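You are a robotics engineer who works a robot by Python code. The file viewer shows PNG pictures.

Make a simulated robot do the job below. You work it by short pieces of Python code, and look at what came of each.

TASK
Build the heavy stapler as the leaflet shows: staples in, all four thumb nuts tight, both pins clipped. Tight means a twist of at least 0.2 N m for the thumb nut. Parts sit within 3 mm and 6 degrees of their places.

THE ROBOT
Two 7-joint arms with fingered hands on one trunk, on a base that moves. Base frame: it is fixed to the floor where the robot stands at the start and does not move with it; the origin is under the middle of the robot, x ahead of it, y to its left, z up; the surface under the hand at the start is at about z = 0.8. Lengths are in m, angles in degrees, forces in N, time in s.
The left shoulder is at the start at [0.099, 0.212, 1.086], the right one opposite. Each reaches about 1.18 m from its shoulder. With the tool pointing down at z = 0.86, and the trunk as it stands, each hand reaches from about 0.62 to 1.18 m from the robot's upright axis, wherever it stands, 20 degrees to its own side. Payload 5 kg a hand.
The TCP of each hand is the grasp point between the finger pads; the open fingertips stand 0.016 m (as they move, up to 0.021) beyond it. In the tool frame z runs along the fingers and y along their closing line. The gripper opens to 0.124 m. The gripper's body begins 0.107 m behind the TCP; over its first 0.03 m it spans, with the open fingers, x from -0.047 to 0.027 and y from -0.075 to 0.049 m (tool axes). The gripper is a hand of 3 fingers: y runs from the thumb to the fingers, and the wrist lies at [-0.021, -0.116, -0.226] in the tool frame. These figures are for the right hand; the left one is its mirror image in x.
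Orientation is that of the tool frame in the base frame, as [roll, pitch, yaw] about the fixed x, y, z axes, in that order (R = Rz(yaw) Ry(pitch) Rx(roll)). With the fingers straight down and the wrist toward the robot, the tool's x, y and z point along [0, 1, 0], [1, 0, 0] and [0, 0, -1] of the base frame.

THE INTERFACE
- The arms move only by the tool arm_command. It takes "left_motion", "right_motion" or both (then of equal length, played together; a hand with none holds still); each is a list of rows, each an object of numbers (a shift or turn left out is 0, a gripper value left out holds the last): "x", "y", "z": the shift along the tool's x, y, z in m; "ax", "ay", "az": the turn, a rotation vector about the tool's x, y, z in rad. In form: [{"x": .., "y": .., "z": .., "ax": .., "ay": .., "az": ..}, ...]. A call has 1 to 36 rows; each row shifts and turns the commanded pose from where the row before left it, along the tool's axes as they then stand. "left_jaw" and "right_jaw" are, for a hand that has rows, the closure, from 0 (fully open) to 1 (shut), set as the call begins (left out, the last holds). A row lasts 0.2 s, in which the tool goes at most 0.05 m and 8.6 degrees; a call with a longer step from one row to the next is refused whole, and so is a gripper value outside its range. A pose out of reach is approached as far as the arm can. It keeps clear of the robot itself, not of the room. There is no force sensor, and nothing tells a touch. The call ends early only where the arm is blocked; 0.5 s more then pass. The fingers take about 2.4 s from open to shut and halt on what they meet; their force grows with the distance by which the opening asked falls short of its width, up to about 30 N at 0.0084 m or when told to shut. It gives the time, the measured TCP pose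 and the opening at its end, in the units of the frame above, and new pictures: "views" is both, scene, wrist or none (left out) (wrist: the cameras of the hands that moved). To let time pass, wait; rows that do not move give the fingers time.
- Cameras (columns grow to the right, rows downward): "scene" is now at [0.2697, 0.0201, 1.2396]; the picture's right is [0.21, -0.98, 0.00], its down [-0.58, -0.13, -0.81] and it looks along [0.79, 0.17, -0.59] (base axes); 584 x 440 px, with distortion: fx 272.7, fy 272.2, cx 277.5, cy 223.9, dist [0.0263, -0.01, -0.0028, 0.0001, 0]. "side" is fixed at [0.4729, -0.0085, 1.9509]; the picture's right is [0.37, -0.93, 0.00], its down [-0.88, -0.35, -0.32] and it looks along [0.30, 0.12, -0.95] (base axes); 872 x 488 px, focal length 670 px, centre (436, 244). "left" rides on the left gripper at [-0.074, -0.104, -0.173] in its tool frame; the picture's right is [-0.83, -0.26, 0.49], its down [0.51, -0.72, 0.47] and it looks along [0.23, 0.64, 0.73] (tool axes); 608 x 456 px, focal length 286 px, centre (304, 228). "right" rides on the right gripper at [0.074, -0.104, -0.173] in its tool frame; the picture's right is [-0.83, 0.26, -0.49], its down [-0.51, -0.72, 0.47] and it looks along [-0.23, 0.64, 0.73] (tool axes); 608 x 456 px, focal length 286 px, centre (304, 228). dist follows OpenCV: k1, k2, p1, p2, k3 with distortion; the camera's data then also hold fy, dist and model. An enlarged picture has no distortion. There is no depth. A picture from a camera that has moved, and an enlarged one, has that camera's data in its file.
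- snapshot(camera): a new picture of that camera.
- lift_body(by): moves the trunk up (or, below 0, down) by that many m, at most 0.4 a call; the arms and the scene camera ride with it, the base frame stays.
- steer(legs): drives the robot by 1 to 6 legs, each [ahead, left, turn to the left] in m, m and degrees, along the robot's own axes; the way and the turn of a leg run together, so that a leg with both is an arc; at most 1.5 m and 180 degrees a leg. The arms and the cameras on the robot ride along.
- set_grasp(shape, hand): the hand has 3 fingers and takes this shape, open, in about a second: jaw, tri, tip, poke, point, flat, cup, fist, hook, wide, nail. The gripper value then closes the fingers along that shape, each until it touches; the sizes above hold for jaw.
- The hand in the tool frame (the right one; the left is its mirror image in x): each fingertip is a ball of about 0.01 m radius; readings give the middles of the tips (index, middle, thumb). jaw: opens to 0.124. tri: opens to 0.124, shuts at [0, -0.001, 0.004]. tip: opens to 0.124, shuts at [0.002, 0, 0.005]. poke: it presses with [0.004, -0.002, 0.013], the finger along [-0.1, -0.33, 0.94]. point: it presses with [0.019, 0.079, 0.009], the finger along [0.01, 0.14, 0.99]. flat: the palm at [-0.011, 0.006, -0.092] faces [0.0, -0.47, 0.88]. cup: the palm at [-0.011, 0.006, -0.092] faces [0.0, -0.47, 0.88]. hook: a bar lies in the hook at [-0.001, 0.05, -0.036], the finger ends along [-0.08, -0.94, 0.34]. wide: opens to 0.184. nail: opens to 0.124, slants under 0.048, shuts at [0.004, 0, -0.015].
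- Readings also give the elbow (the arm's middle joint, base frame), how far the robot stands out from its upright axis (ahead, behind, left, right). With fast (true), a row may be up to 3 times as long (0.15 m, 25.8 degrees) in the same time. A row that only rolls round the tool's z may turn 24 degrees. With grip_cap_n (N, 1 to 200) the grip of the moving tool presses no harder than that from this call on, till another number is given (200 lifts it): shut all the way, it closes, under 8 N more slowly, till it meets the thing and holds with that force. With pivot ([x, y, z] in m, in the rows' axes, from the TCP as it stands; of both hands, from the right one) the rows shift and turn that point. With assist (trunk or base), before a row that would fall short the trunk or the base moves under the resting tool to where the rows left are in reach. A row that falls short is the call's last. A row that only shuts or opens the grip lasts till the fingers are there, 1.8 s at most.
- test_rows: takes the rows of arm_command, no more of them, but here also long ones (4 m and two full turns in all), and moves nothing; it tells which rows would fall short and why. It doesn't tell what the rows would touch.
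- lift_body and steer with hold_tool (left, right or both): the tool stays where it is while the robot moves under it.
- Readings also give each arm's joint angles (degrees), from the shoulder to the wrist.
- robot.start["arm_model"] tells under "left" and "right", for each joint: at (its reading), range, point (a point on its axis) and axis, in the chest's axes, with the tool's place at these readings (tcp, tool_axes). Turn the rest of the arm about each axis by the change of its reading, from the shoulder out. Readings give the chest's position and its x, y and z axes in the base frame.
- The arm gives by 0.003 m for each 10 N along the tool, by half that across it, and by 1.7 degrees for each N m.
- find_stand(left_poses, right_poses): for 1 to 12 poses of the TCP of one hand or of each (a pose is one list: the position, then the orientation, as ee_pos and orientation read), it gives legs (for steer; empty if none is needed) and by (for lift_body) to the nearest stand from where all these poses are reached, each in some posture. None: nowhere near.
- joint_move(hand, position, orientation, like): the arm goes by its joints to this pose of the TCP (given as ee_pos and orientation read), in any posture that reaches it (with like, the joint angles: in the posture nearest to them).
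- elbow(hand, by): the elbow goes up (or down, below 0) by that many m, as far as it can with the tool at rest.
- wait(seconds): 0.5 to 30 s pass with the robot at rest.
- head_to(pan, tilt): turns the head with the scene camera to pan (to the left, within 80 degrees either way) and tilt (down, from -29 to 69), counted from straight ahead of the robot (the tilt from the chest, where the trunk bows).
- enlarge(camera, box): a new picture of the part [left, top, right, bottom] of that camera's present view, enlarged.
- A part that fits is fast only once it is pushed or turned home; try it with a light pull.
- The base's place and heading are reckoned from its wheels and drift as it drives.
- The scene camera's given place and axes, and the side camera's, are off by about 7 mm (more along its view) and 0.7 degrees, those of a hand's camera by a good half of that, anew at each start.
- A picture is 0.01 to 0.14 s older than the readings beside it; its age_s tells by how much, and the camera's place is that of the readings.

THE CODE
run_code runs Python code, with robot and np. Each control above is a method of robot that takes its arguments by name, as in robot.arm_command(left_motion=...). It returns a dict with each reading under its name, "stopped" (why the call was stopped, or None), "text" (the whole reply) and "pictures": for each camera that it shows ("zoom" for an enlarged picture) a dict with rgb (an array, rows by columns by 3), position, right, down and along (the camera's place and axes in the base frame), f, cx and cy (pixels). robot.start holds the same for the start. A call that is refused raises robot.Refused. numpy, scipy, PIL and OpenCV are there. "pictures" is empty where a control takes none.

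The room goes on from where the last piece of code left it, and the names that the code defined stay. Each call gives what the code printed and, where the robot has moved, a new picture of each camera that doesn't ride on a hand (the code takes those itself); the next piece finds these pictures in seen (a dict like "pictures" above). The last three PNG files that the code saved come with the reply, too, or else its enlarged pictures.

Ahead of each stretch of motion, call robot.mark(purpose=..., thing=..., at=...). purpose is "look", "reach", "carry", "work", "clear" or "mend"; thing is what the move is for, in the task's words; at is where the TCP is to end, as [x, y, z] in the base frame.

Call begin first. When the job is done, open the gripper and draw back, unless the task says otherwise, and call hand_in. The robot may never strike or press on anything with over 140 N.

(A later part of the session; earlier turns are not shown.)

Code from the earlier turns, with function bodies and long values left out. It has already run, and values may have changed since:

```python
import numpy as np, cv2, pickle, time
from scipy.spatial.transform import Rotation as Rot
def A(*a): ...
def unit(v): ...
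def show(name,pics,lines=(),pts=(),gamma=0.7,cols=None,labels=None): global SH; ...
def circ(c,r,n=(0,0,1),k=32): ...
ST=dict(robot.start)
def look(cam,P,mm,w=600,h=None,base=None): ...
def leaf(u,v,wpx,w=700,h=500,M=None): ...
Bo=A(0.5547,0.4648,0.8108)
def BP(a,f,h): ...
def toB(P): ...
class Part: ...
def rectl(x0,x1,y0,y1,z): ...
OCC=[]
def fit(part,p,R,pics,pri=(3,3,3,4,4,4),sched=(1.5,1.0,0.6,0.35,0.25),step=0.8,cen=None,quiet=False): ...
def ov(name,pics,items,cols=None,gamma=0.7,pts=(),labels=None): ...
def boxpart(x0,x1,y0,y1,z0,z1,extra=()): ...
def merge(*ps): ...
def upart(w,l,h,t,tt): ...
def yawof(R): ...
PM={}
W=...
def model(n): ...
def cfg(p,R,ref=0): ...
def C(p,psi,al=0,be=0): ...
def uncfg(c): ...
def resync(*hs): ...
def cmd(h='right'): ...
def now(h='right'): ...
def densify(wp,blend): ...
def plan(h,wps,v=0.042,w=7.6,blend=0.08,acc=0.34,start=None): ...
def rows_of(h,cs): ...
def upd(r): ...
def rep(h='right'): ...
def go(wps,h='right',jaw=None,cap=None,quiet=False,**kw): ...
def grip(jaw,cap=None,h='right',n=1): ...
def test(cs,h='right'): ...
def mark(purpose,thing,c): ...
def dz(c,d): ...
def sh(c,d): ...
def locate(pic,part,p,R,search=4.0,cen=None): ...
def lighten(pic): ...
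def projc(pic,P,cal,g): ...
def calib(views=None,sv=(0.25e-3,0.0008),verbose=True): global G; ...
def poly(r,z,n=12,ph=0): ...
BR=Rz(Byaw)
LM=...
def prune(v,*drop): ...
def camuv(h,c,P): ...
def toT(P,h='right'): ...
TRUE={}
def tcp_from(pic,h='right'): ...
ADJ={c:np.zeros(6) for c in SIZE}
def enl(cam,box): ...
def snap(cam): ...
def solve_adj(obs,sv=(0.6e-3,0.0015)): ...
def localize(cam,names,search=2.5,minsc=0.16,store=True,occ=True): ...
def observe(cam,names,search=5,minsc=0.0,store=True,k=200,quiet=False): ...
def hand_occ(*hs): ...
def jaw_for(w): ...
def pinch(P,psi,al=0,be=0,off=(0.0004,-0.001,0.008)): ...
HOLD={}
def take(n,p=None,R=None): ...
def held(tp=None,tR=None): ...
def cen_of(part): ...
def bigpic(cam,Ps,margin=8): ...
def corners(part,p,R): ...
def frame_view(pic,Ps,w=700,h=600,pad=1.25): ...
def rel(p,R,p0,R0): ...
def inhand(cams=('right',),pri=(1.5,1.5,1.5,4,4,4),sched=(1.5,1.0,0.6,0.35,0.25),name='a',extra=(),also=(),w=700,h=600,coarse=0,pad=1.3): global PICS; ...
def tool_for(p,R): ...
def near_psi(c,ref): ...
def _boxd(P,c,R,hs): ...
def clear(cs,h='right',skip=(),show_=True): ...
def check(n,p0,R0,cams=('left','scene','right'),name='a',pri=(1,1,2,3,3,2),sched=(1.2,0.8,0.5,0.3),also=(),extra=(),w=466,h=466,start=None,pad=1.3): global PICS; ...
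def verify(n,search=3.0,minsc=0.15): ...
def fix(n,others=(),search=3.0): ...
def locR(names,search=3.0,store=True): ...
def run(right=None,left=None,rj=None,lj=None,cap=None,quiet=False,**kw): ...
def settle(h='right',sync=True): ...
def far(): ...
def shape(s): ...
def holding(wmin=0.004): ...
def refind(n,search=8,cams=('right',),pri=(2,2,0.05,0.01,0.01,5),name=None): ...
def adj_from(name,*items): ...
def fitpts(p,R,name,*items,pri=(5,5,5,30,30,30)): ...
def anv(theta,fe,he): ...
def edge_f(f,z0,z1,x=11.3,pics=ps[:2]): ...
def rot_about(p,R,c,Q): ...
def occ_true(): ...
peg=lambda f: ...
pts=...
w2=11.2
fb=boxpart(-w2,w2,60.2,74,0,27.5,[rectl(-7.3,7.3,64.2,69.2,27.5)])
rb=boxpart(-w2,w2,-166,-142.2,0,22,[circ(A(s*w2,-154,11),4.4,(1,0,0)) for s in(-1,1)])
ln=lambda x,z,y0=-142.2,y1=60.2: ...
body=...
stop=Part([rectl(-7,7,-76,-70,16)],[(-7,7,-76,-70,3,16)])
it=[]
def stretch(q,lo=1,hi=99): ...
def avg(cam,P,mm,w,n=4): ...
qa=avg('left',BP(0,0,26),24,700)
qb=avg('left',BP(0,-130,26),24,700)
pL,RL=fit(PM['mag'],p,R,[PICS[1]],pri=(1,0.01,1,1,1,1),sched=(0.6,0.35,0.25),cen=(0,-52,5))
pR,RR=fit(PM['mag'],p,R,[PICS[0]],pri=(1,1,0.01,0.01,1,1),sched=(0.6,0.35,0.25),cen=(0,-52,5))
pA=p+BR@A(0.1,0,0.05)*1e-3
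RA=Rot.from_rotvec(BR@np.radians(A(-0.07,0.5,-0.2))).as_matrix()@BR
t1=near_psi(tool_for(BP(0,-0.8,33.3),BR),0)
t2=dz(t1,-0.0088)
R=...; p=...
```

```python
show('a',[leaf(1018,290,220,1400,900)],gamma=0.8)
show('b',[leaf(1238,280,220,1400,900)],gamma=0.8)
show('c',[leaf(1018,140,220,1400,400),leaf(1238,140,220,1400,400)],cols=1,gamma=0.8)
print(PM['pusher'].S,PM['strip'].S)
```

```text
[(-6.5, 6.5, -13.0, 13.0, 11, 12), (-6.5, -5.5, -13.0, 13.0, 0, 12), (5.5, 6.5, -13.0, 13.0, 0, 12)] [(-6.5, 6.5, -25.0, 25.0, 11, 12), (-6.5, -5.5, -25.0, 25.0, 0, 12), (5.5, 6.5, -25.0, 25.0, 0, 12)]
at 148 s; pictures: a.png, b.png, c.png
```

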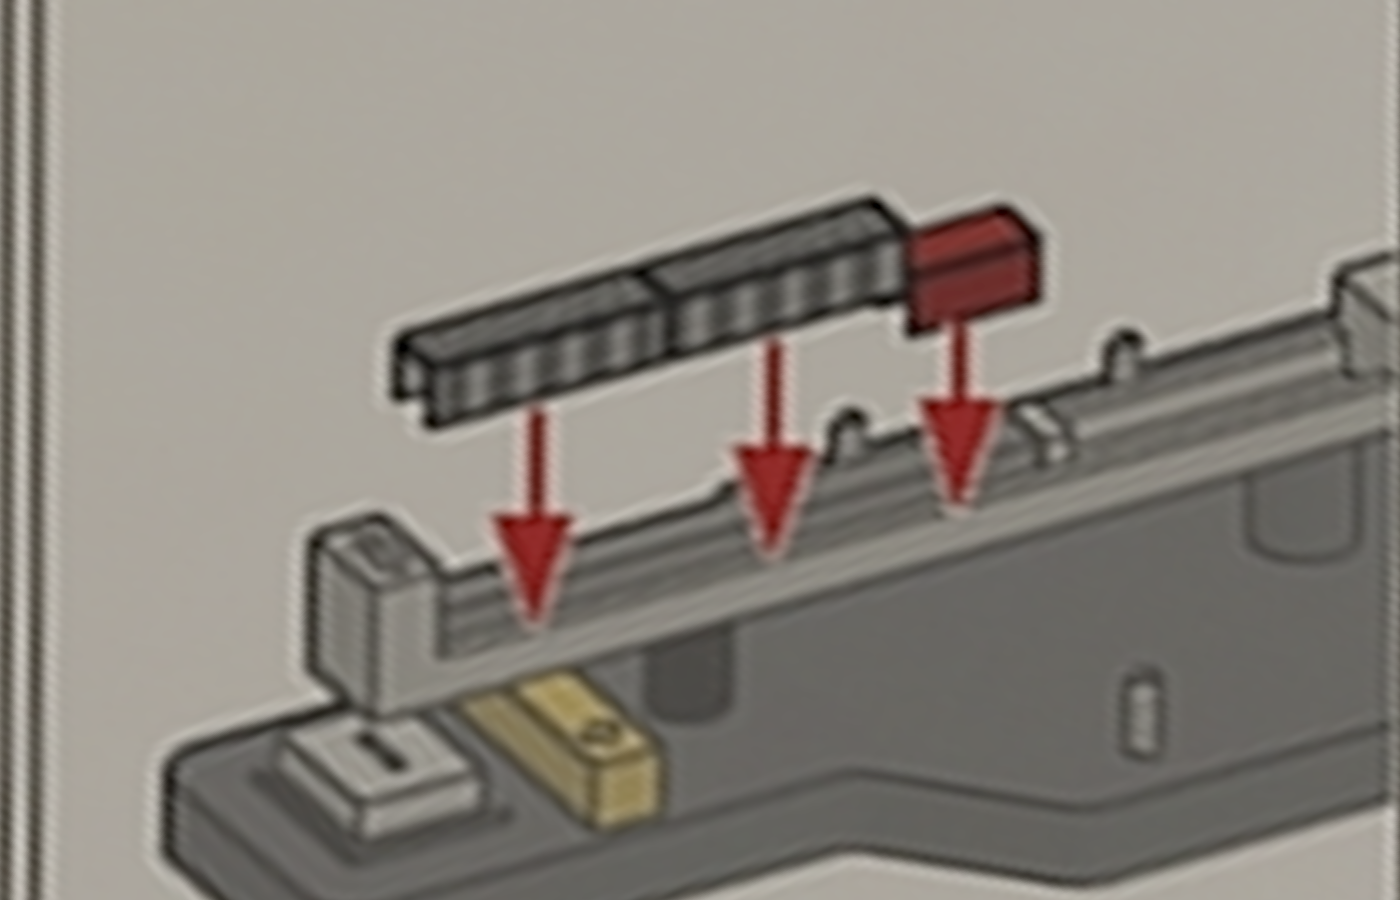

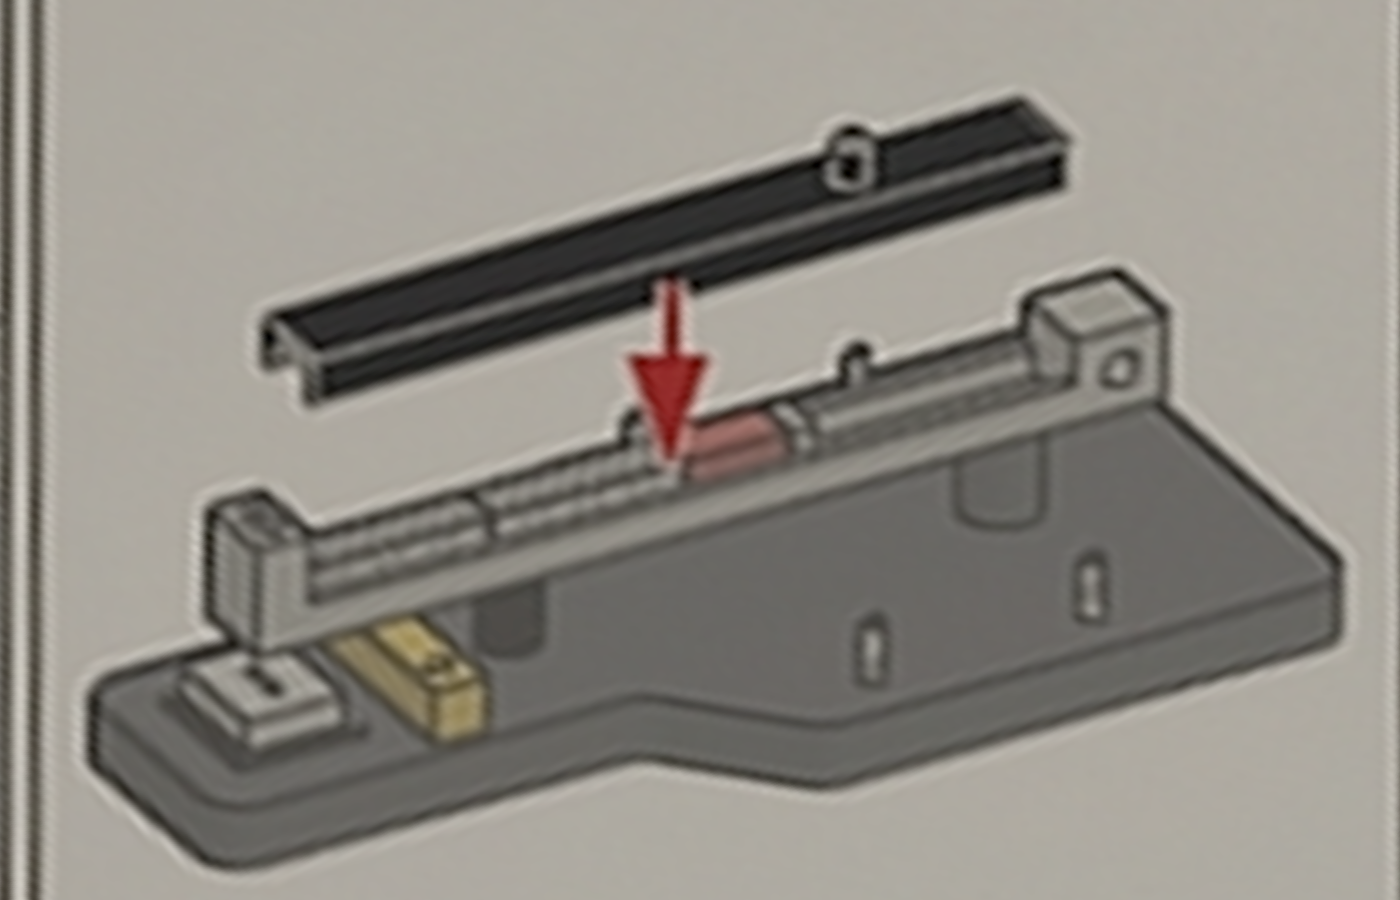

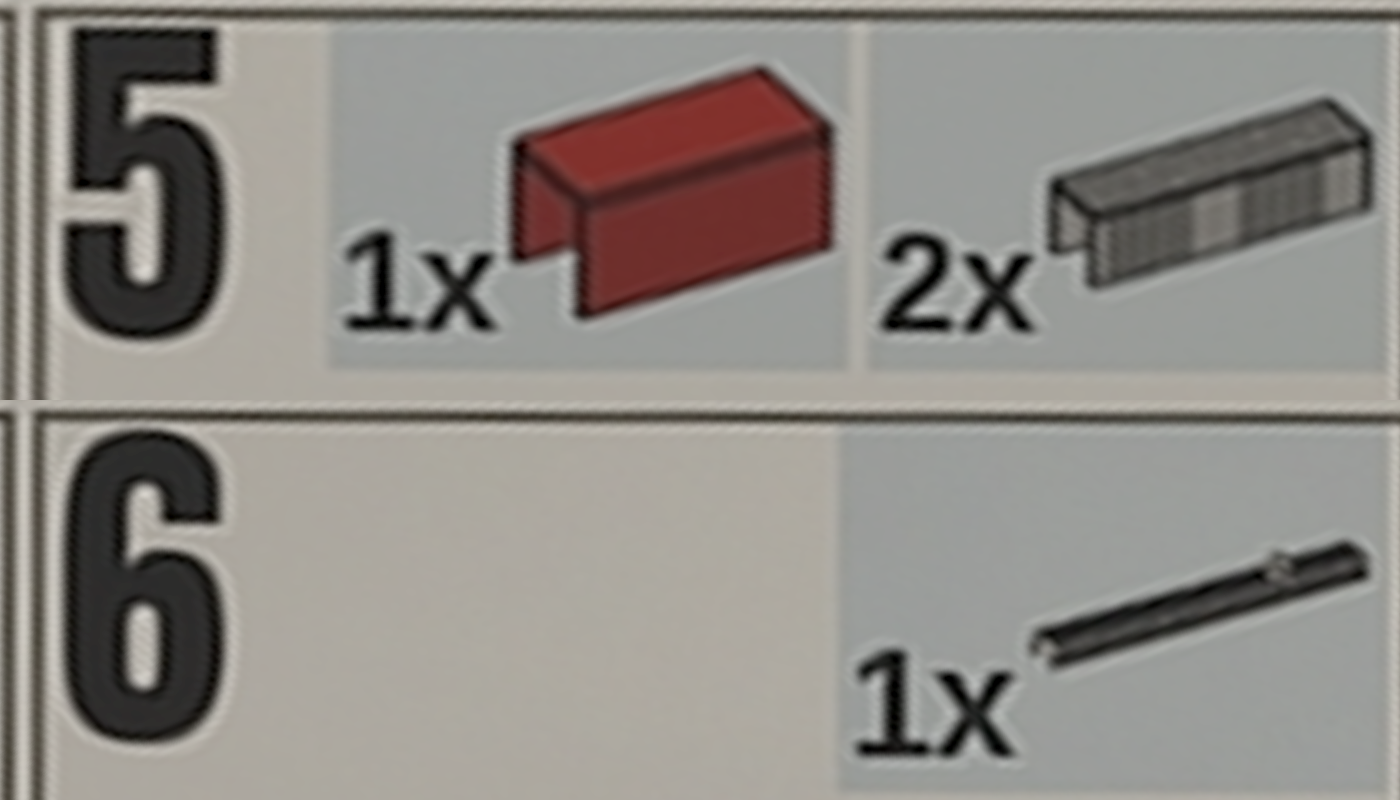

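```python
def rel_go(jaw,wps,nwait=3,cap=None,**kw):
    cs=[cmd()]*nwait+plan('right',wps,**kw); return run(right=cs,rj=jaw,cap=cap)
c0=cmd(); up=C(c0[:3]+A(0.0,-0.01,0.06),0)
mark('clear','magazine',up); rel_go(jaw_for(0.05),[dz(c0,0.025),up],v=0.025,blend=0.02)
shape('nail')
HOLD.clear()
far(); pp_,Rp=W['pusher']; print(yawof(Rp))
hov=C(pp_+A(0,0,0.04),yawof(Rp))
wps=[C((0.66,0.22,0.92),-15),C((0.96,0.15,0.91),-60),hov]
cs=plan('right',wps,v=[0.045,0.045,0.02],blend=[0.1,0.05]); clear(cs); r=test(cs+[dz(hov,-0.035)])
localize('left',['post','bar'],search=4.5,occ=False)
pm,Rm=check('mag',BP(0,-1.1,24),BR,cams=('left',),pri=(1,0.01,1,1,1,1),w=900,h=700,pad=1.1)
```

```text
right at [0.5586 0.4006 0.9043] [-0.2  0.5  0.2] err mm/deg [ 0.2 -0.2 -0.4 -0.2  0.5  0.2] w 0.0509 q [ 118    7  -94  122   50 -103  112] elb [ 0.59 -0.04  1.15] t 150.9
nail [[0.0003, 0.0673, 0.0042], [-0.0128, -0.0035, -0.0544], [0.0004, -0.072, 0.0026]] 0.119
-65.42821368856717
   clear {'leaflet': (0.048, 'hand2', 9), 'wall': (0.046, 'hand2', 17), 'table': (0.07, 'hand6', 17)} q [114   5 -92  50  52 -96 110] ikerr 0.0
19 rows: every row is in reach
right fingertips at the last pose, as now bent (base frame): [[1.021, 0.104, 0.803], [0.978, 0.162, 0.861], [0.962, 0.23, 0.806]]
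   left  bar(-2.85,-2.51|0.22)
   adj left [ 1.06  1.22 -0.57] [-0.15  0.18  0.09] res {'bar': 0.07}
  fit d(mm,deg) [-0.37  0.   -0.9   0.13 -0.11  0.26] n 1278 inl 0.55 sd [0.07 0.01 0.04 0.02 0.19 0.03]
   mag off its seat (mm,deg): [-0.55  0.04 -0.79  0.13 -0.11  0.26]
at 152 s; pictures: scene, side, a.png
```

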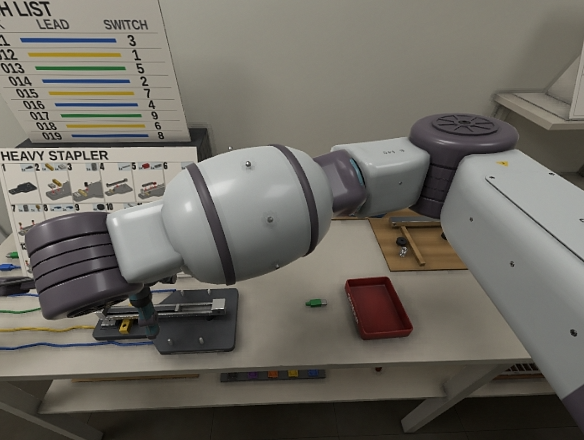

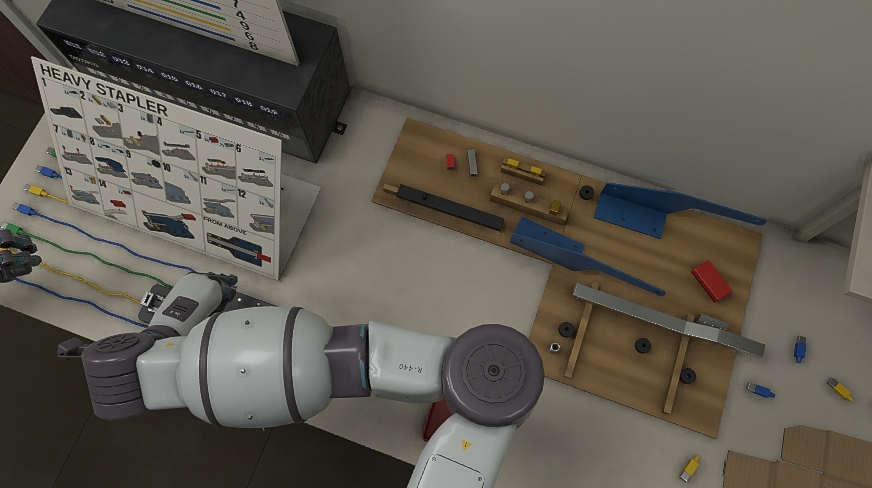

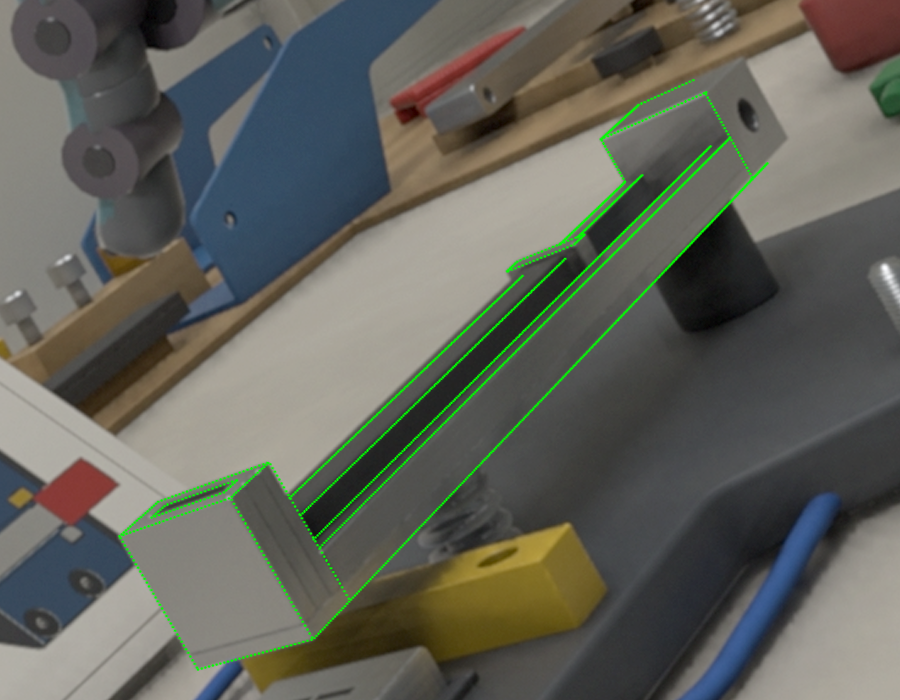

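```python
mark('reach','pusher',dz(hov,-0.035)); run(right=cs,rj=jaw_for(0.026)); print(ST['right_fingertips'])
pr,lr=locR(['pusher','strip1','pin1','pin2','nutA']); settle()
occ_true()
q=look('right',pp_+A(0.005,-0.015,0.01),120,900,700); ov('a',[q],[(model('pusher'),*W['pusher']),(model('strip1'),*W['strip1'])])
OCC.clear(); LB=['anvil','bar','studNF','studNR','studFF','studFR']
localize('scene',LB[1:],store=False,occ=False); localize('side',LB[1:],store=False,occ=False)
ADJ['left']=np.r_[0.58e-3,1.73e-3,-0.93e-3,np.radians([-0.12,0.17,0.02])]
pm,Rm=check('mag',BP(0,-1.1,24),BR,cams=('side','scene'),pri=(1,1,1,1,1,1),w=700,h=400,pad=1.1,name='b')
```

```text
right at [0.9965 0.1624 0.8403] [-65.3  -0.1   0.2] err mm/deg [ 0.2 -0.2  0.5  0.1 -0.1  0.2] w 0.0267 q [116   6 -96  50  56 -95 111] elb [ 0.59 -0.02  1.13] t 156.0
[[0.0045, 0.0233, -0.015], [-0.0125, -0.0038, -0.0572], [0.0026, -0.024, -0.0161]]
   right  pusher(1.12,-1.16|0.33) strip1(1.69,-0.83|0.47) x-pin1(-3.00,-0.62|0.08) x-pin2(-2.89,-2.84|0.04)
   adj right [-0.8   0.68 -0.33] [-0.05 -0.09 -0.02] res {'pusher': 0.19, 'strip1': 0.48}
   true right [0.997  0.1637 0.8405] [-65.4   -0.23   0.21] true-cmd [ 0.71  1.14  0.73  0.03 -0.23  0.21]
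   scene  bar(0.02,-0.20|0.32) studNF(-0.11,-0.09|0.40) studNR(-0.23,0.08|0.47) studFF(-0.03,-0.31|0.47) studFR(0.00,-0.34|0.52)
   adj scene [ 0.21 -0.12  0.4 ] [-0.03 -0.03 -0.03] res {'bar': 0.1, 'studNF': 0.05, 'studNR': 0.23, 'studFF': 0.1, 'studFR': 0.17}
   side  bar(-0.20,-0.19|0.41) studNF(-0.19,0.25|0.42) studNR(-0.09,0.32|0.50) studFF(0.07,-0.14|0.42) studFR(0.15,-0.11|0.51)
   adj side [-0.32  0.04  0.81] [ 0.01 -0.   -0.04] res {'bar': 0.12, 'studNF': 0.26, 'studNR': 0.27, 'studFF': 0.12, 'studFR': 0.17}
  fit d(mm,deg) [-0.21  1.22 -1.17  0.16 -1.88  0.2 ] n 4057 inl 0.66 sd [0.02 0.04 0.05 0.03 0.13 0.01]
   mag off its seat (mm,deg): [ 0.13  1.25 -1.09  0.09 -1.89  0.2 ]
at 156 s; pictures: scene, side, a.png, b.png
```

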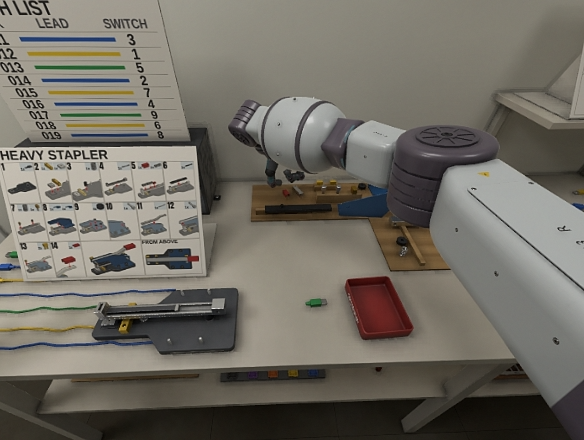

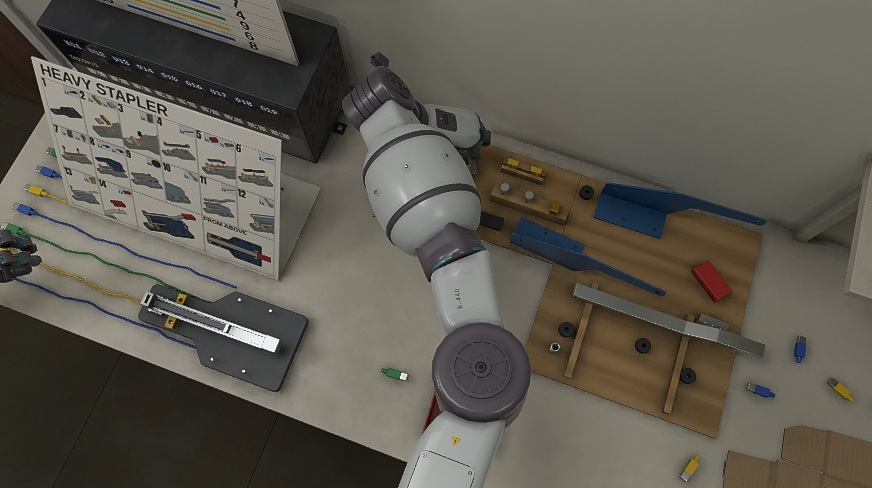

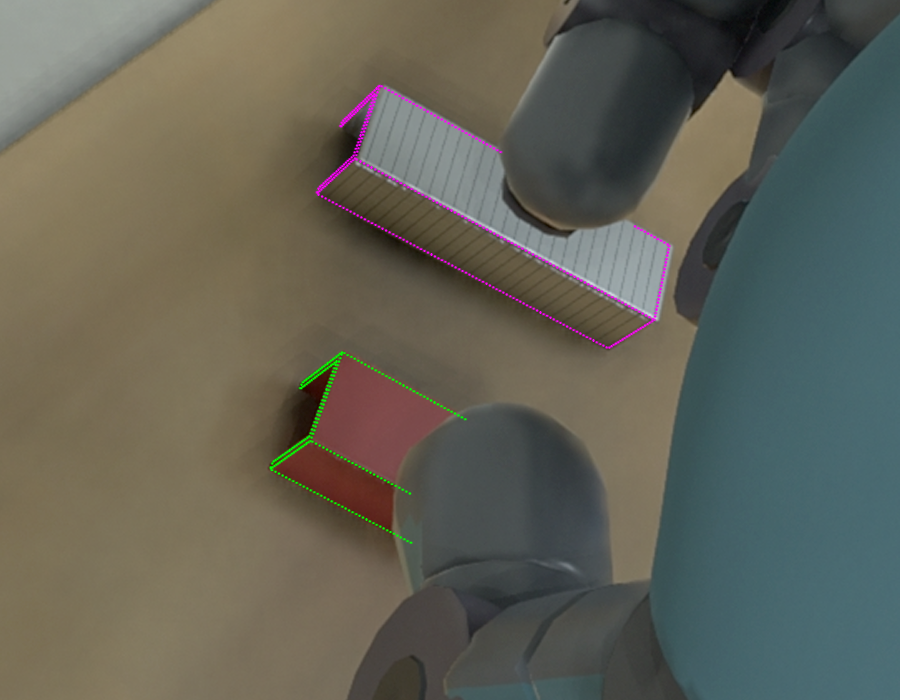

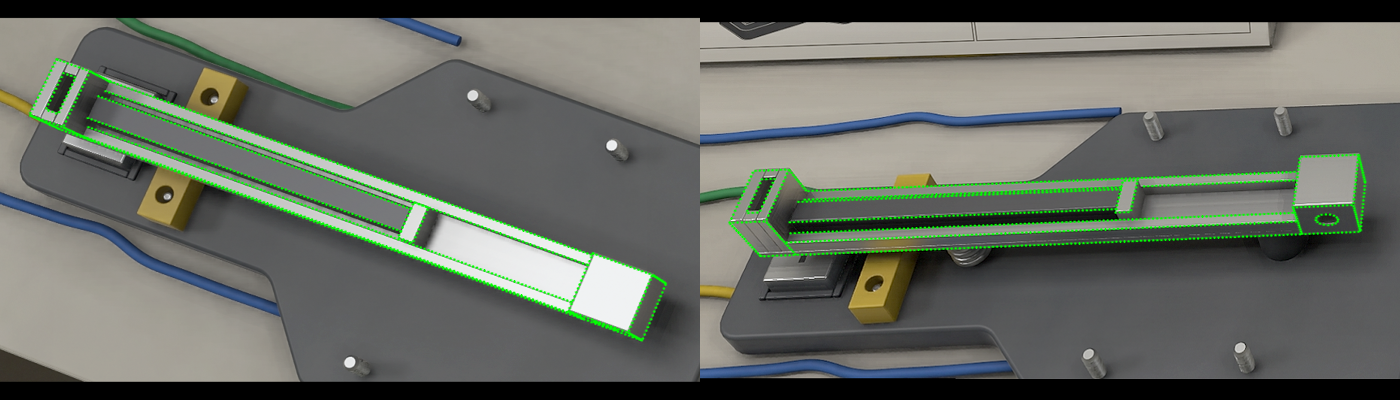

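```python
OCC.clear(); PICS.append(bigpic('left',corners(PM['mag'],pm,Rm)))
W['mag']=fit(PM['mag'],BP(0,0,23.3),BR,PICS,pri=(1,1,1,1,0.01,1),sched=(0.8,0.5,0.3),cen=(0,-50,5)); print(rel(*W['mag'],Bo,BR))
refind('pusher',search=3,pri=(1,1,0.05,0.01,0.01,2)); pp_,Rp=W['pusher']
NOFF=(0.0035,-0.00035,-0.0038)
g=pinch(pp_+A(0,0,0.0075),yawof(Rp)-2.5,0,0,off=NOFF); print(g)
go([dz(g,0.014),g],v=[0.014,0.008],blend=0.005)
locR(['pusher','strip1']); settle(sync=False); tp,tR=TRUE['right']; print('part in tool',(pp_-tp)@tR*1e3)
occ_true(); q=look('right',pp_+A(0.0,-0.005,0.01),80,800,700); ov('a',[q],[(model('pusher'),*W['pusher']),(model('strip1'),*W['strip1'])])
```

```text
fit d(mm,deg) [-0.22 -0.13  0.08  0.06  0.    0.22] n 5339 inl 0.57 sd [0.02 0.03 0.02 0.02 0.01 0.01]
[-0.42 -0.12 23.43  0.06 -0.    0.22]
   refind [-0.12 -0.15] 0.33
  fit d(mm,deg) [-0.03 -0.06  0.    0.    0.    0.01] n 155 inl 0.65 sd [0.08 0.11 0.05 0.01 0.01 0.56]
    pusher [0.9965 0.1625 0.7998] -65.42
[  0.9934   0.1609   0.8035 -67.9183   0.       0.    ]
right at [0.9928 0.1603 0.8082] [-67.9   0.5   0.2] err mm/deg [-0.5 -0.6  4.7  0.   0.5  0.2] w 0.0273 q [114   4 -97  48  55 -94 114] elb [ 0.59 -0.02  1.12] t 157.2
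   right  pusher(1.96,-0.76|0.32)
   adj right [-1.47  0.55 -0.08] [-0.04 -0.11  0.02] res {'pusher': 0.07}
   true right [0.9927 0.1617 0.8069] [-67.83   0.7    0.29] true-cmd [-0.63  0.78  3.36  0.09  0.7   0.29]
part in tool [3.7502 0.5293 7.0834]
at 157 s; pictures: scene, side, a.png
```

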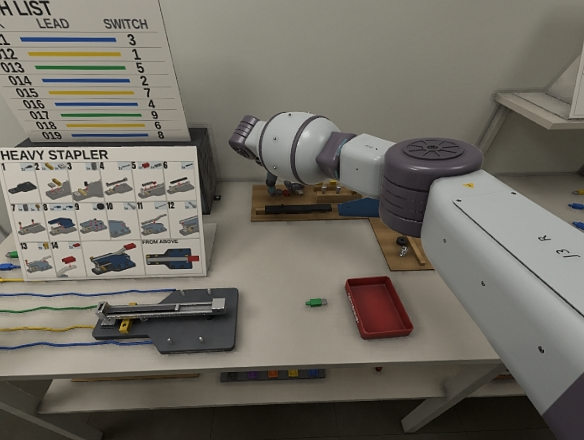

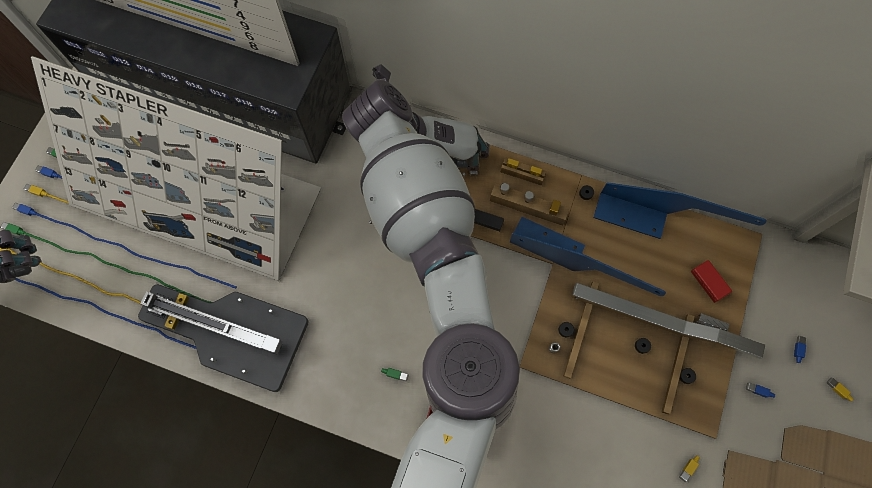

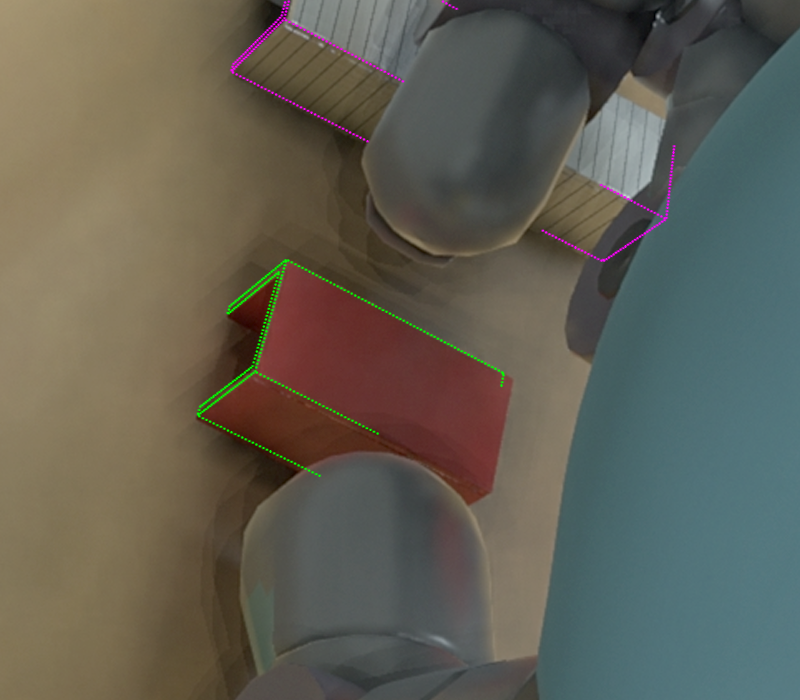

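```python
print(ST['right_fingertips'])
OCC.clear()
qs=[look('scene',pp_+A(0.005,-0.02,0.015),130,1000,600),look('left',pp_+A(0.005,-0.02,0.015),130,1000,600)]
ov('a',qs,[(model('pusher'),*W['pusher']),(model('strip1'),*W['strip1'])],cols=1,gamma=0.55)
show('b',[look('right',pp_+A(0.008,-0.028,0.015),110,1000,800)],gamma=0.55)
```

```text
[[0.0045, 0.0233, -0.015], [-0.0125, -0.0038, -0.0572], [0.0026, -0.024, -0.0161]]
at 157 s; pictures: a.png, b.png
```

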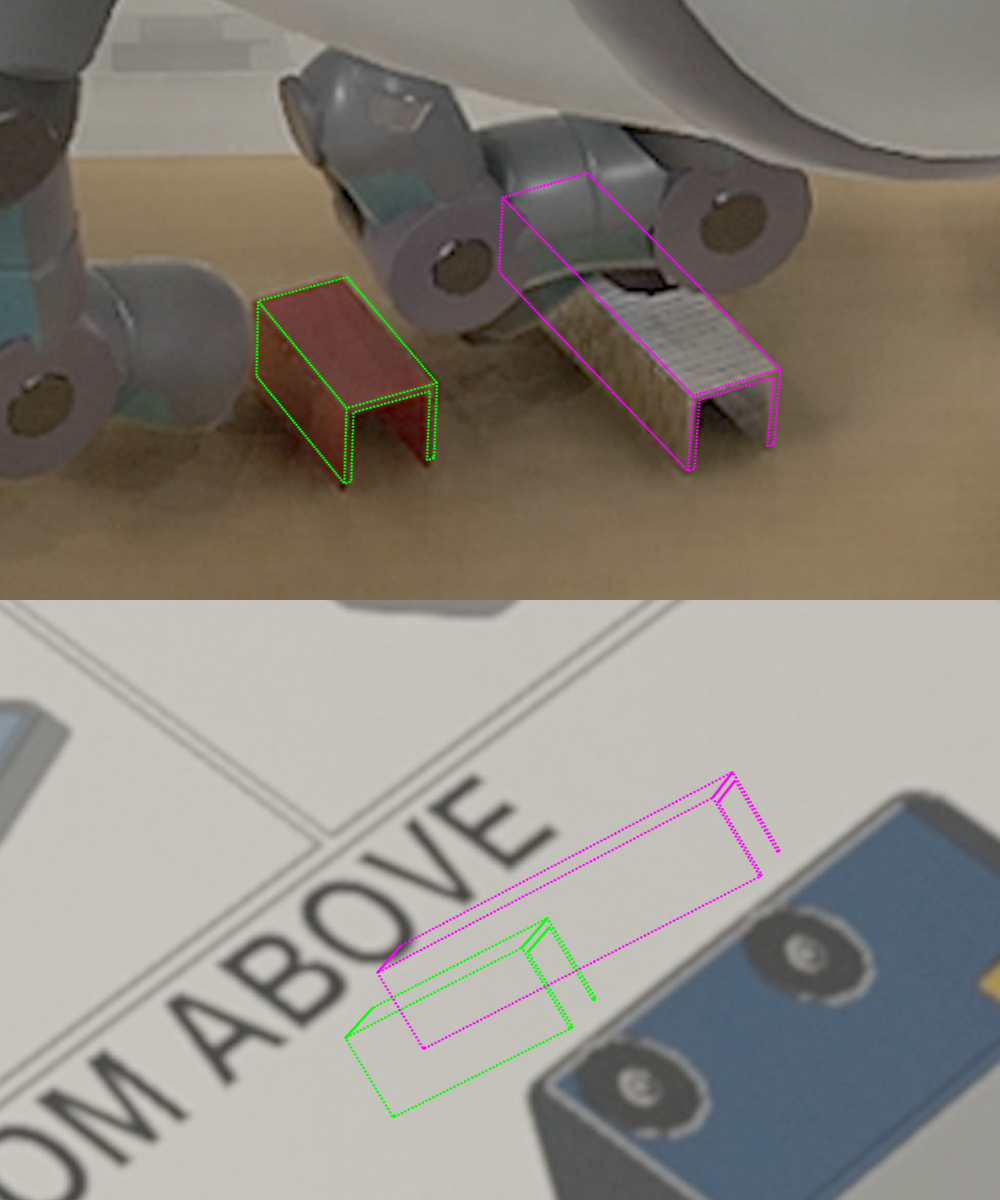

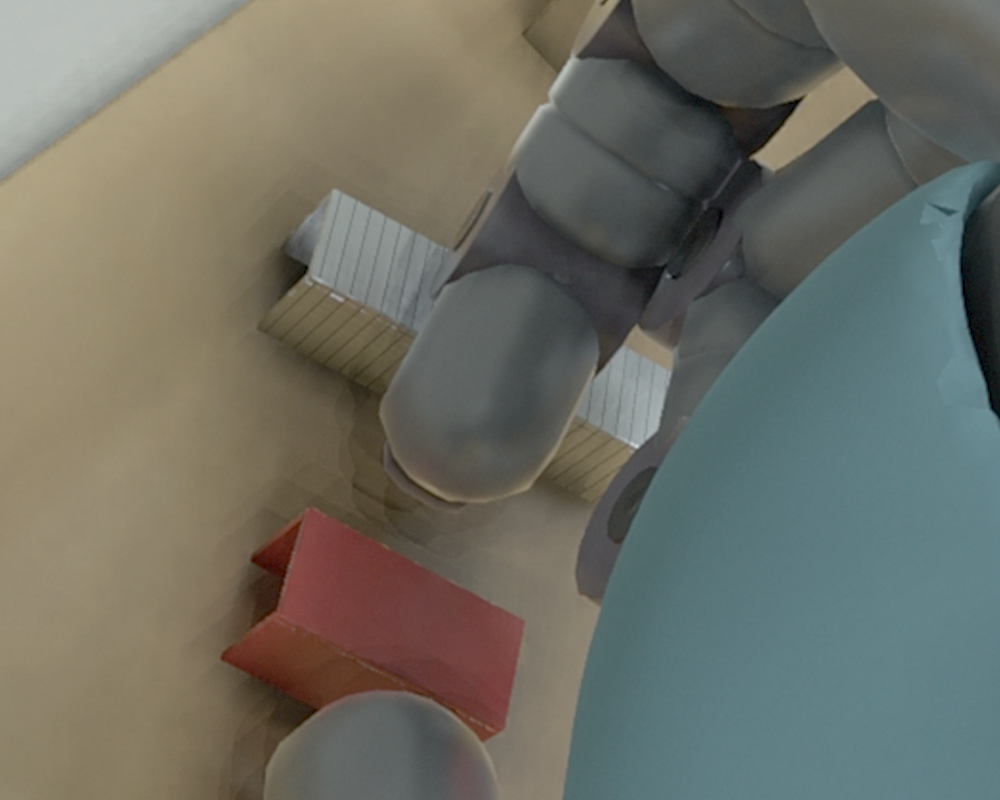

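```python
g=pinch(pp_+A(0,0,0.0079),yawof(Rp)-2.5,8.5,0,off=NOFF); print(g)
c=cmd(); c1=c.copy(); c1[2]+=0.0055; c1[4]=3
cs=plan('right',[c1,g],v=0.004,w=3,blend=0.004); clear(cs)
tp_=pinch(BP(0,-57.5,34),-0.3,8.5,0,off=NOFF); test([C((0.7,0.25,0.92),-10,8.5),tp_,pinch(BP(0,-18,34),-0.3,8.5,0,off=NOFF)])
mark('mend','pusher',g); run(right=cs)
locR(['pusher','strip1']); settle(sync=False); tp,tR=TRUE['right']; print('part in tool',(pp_+A(0,0,0.0079)-tp)@tR*1e3)
OCC.clear(); qs=[look('right',pp_+A(0.0,-0.005,0.01),80,700,600),look('scene',pp_+A(0.005,-0.01,0.015),100,700,600)]; ov('a',qs,[(model('pusher'),*W['pusher']),(model('strip1'),*W['strip1'])])
```

```text
[  0.9936   0.1604   0.804  -67.9183   8.5      0.    ]
   clear {'leaflet': (0.069, 'hand0', 4), 'wall': (0.045, 'hand2', 0), 'switch': (0.047, 'hand0', 4), 'table': (0.028, 'hand7', 4)} q [ 114    1 -101   46   51  -96  116] ikerr 0.0
3 rows: every row is in reach
right fingertips at the last pose, as now bent (base frame): [[0.57, 0.448, 0.862], [0.538, 0.43, 0.899], [0.525, 0.446, 0.856]]
right at [0.9929 0.1577 0.8026] [-67.8   8.8   0.2] err mm/deg [-0.6 -2.7 -1.4  0.1  0.3  0.2] w 0.0273 q [ 114    2 -101   47   51  -97  116] elb [0.59 0.01 1.11] t 158.8
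   right  pusher(0.13,-1.85|0.30)
   adj right [-0.1   1.35 -0.24] [-0.1  -0.01  0.  ] res {'pusher': 0.06}
   true right [0.9931 0.1609 0.8031] [-67.77   8.63   0.02] true-cmd [-0.49  0.5  -0.93  0.15  0.13  0.02]
part in tool [ 3.7726  0.4486 -4.6189]
at 159 s; pictures: scene, side, a.png
```

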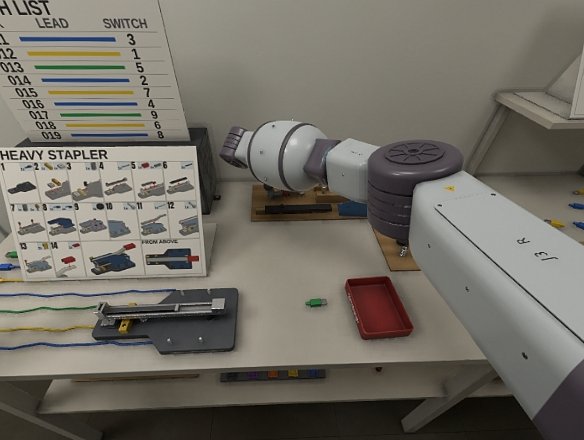

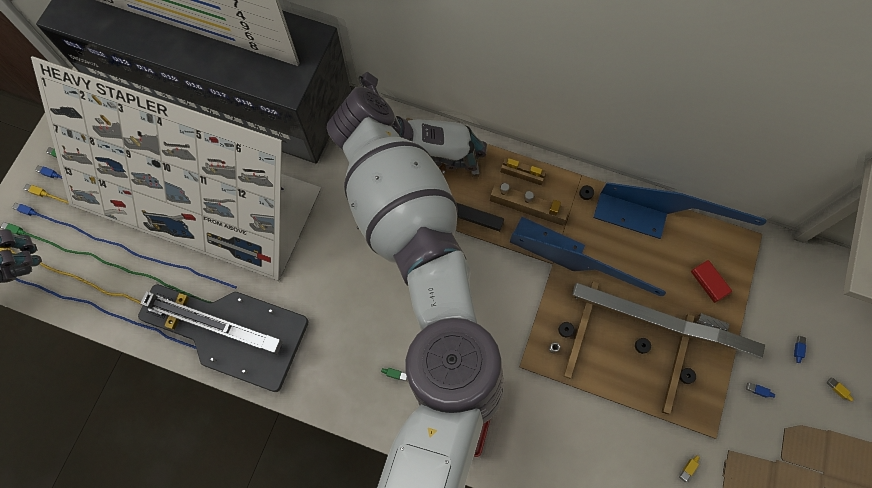

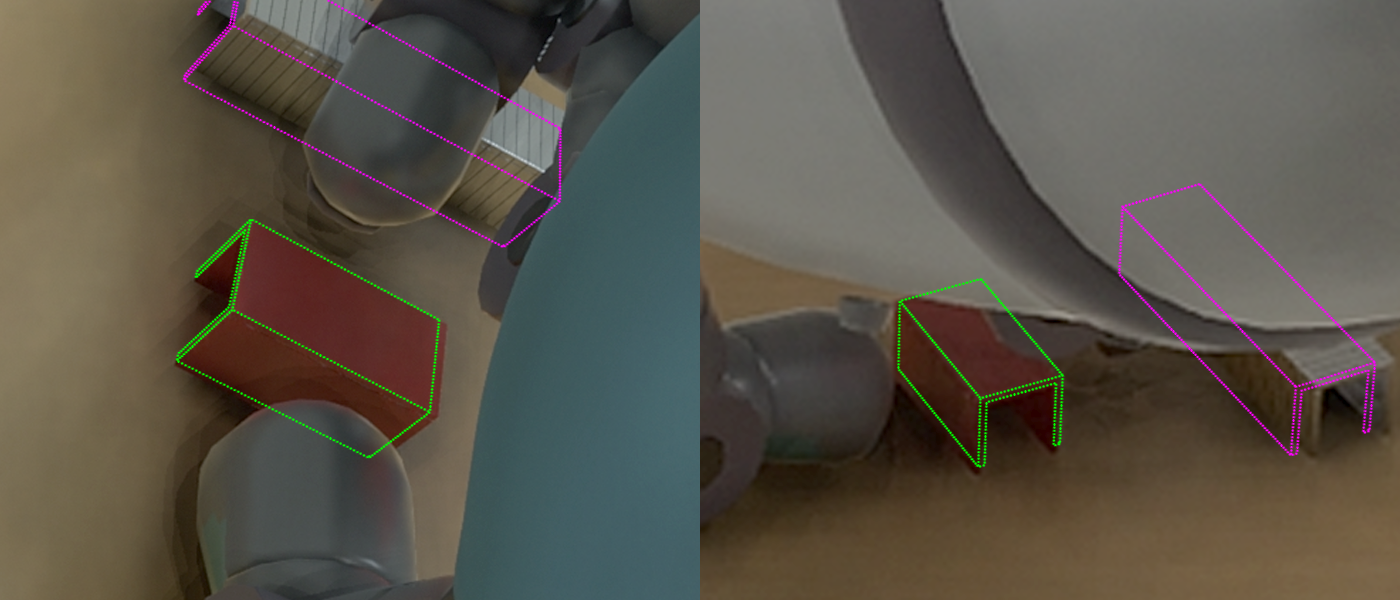

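```python
mark('reach','pusher',g); grip(1.0,cap=5); holding(0.005)
PM['pusher']=upart(13,27,12,1.0,1.0); W['pusher']=(pp_+Rp@A(0,-0.5,0)*1e-3,Rp); LM.pop('strip1',None)
ADJ['right']=np.r_[-0.1e-3,1.35e-3,-0.24e-3,np.radians([-0.1,-0.01,0])]
settle(sync=False); take('pusher')
def occ_true():
    OCC.clear(); p,R=TRUE['right']; tips=np.array(ST['right_fingertips'])
    for i,t in enumerate(tips):
        sg=-1 if i==2 else 1
        if t[2]<-0.04: OCC.append((p+R@t,0.015)); OCC.append((p+R@A(-0.014,0.015,-0.028),0.016)); continue
        if t[2]<-0.008:
            for s,u,r_ in ((0,0,0.0108),(0.009,0,0.0108),(0.02,0,0.0155),(0.03,-0.015,0.014),(0.04,-0.03,0.016)): OCC.append((p+R@(t+A(0,sg*s,u)),r_))
            if i==2: OCC.append((p+R@A(0,-0.045,-0.06),0.019)); OCC.append((p+R@A(0,-0.05,-0.08),0.019))
            continue
        for s,r_ in ((-0.003,0.0102),(0.006,0.0108),(0.02,0.0150),(0.035,0.0135),(0.05,0.016),(0.068,0.019),(0.085,0.019)):
            q=t+A(0,0,-s); q[1]+=(sg*0.05-t[1])*min(1,max(s,0)/0.07); OCC.append((p+R@q,r_))
p,R=inhand(cams=('right',),pri=(1.5,1.5,0.3,3,3,3),pad=2.0); print(rel(p,R,*W['pusher']))
```

```text
right at [0.9926 0.1581 0.8028] [-67.8   8.8   0.2] err mm/deg [-0.9 -2.3 -1.2  0.1  0.3  0.2] w 0.0072 q [ 114    2 -101   47   51  -97  116] elb [0.59 0.01 1.11] t 160.5
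   tips [[6.0, 10.4, -15.3], [-13.7, -5.1, -64.1], [3.5, -17.7, -17.6]]
   true right [0.9928 0.1613 0.8033] [-67.74   8.64   0.01] true-cmd [-0.73  0.96 -0.7   0.17  0.14  0.01]
  fit d(mm,deg) [-0.88  1.61 -0.08 -0.86  0.24 -0.11] n 101 inl 0.48 sd [0.36 0.58 0.29 1.96 1.27 1.02]
   in tool [ 3.17 -2.12  3.34] in base [ 429.53 -316.19  -11.12   -0.91   -0.26  -67.55]
[-1.89 -0.07 -0.13 -0.58 -0.68 -0.11]
at 161 s; pictures: scene, side, a.png
```

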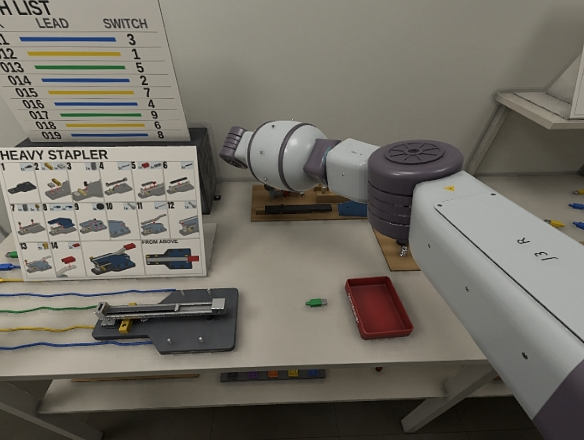

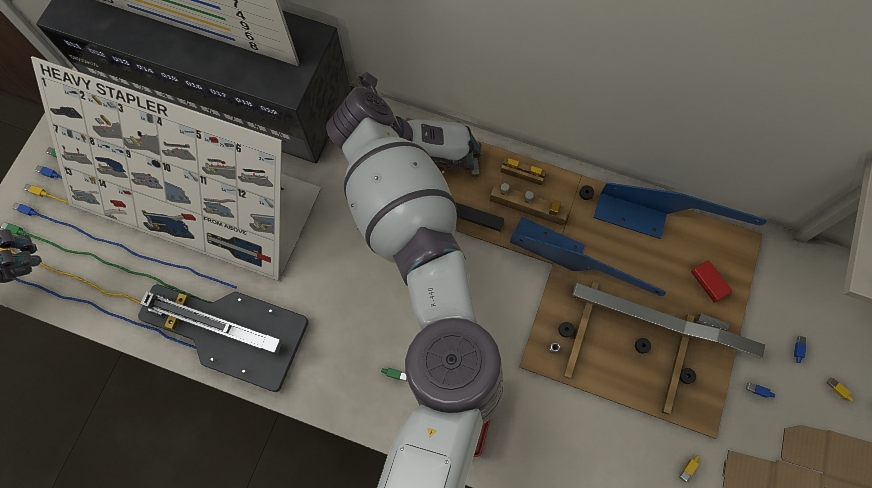

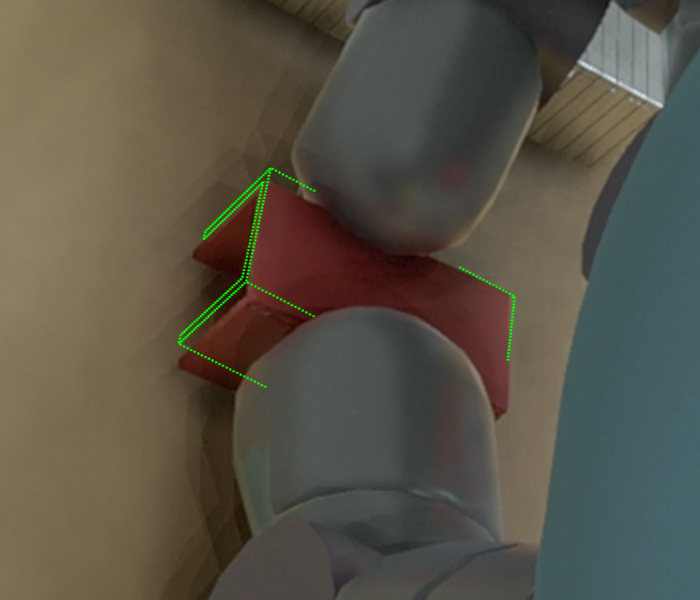

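```python
p,R=held(); take('pusher',p+Rp@A(-1.8,0,0)*1e-3,R); p,R=inhand(cams=('right',),pri=(1.5,1.5,0.3,3,3,3),pad=2.0,name='b',sched=(1,0.6,0.35))
H0=dict(HOLD)
c=cmd(); mark('carry','pusher',pinch(BP(0,-57.5,34),0,8.5,0,off=NOFF)); go([dz(c,0.03)],v=0.008); holding(0.004)
settle(sync=False); p,R=inhand(cams=('right',),pri=(1,1,1,5,5,5),pad=2.0); print(rel(HOLD['p'],HOLD['R'],H0['p'],H0['R']),ST['right_fingertips'])
```

```text
fit d(mm,deg) [ 0.42 -0.75  0.    0.76  1.12  2.72] n 131 inl 0.65 sd [0.26 0.51 0.29 1.13 0.82 0.61]
   in tool [ 3.04 -3.09  3.13] in base [ 429.07 -315.31  -11.06   -0.84    1.14  -64.83]
right at [0.9931 0.1583 0.8346] [-67.8   8.8   0.2] err mm/deg [-0.4 -2.1  0.6  0.1  0.3  0.2] w 0.0069 q [ 116    3 -100   50   51  -99  116] elb [ 0.59 -0.    1.12] t 162.0
   true right [0.9941 0.1602 0.8347] [-67.78   8.75   0.16] true-cmd [ 0.52 -0.15  0.75  0.14  0.25  0.16]
  fit d(mm,deg) [ 0.11  0.72 -0.86  1.69  0.59  1.73] n 137 inl 0.69 sd [0.27 0.72 0.6  1.23 0.87 0.64]
   in tool [ 3.29 -3.74  3.78] in base [ 430.34 -315.87   19.66    0.41    2.38  -63.08]
[-0.52  0.31 -0.73  0.24  1.74  1.77] [[0.006, 0.0104, -0.0153], [-0.0135, -0.0035, -0.0688], [0.0028, -0.0181, -0.0154]]
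at 162 s; pictures: scene, side, b.png, a.png
```

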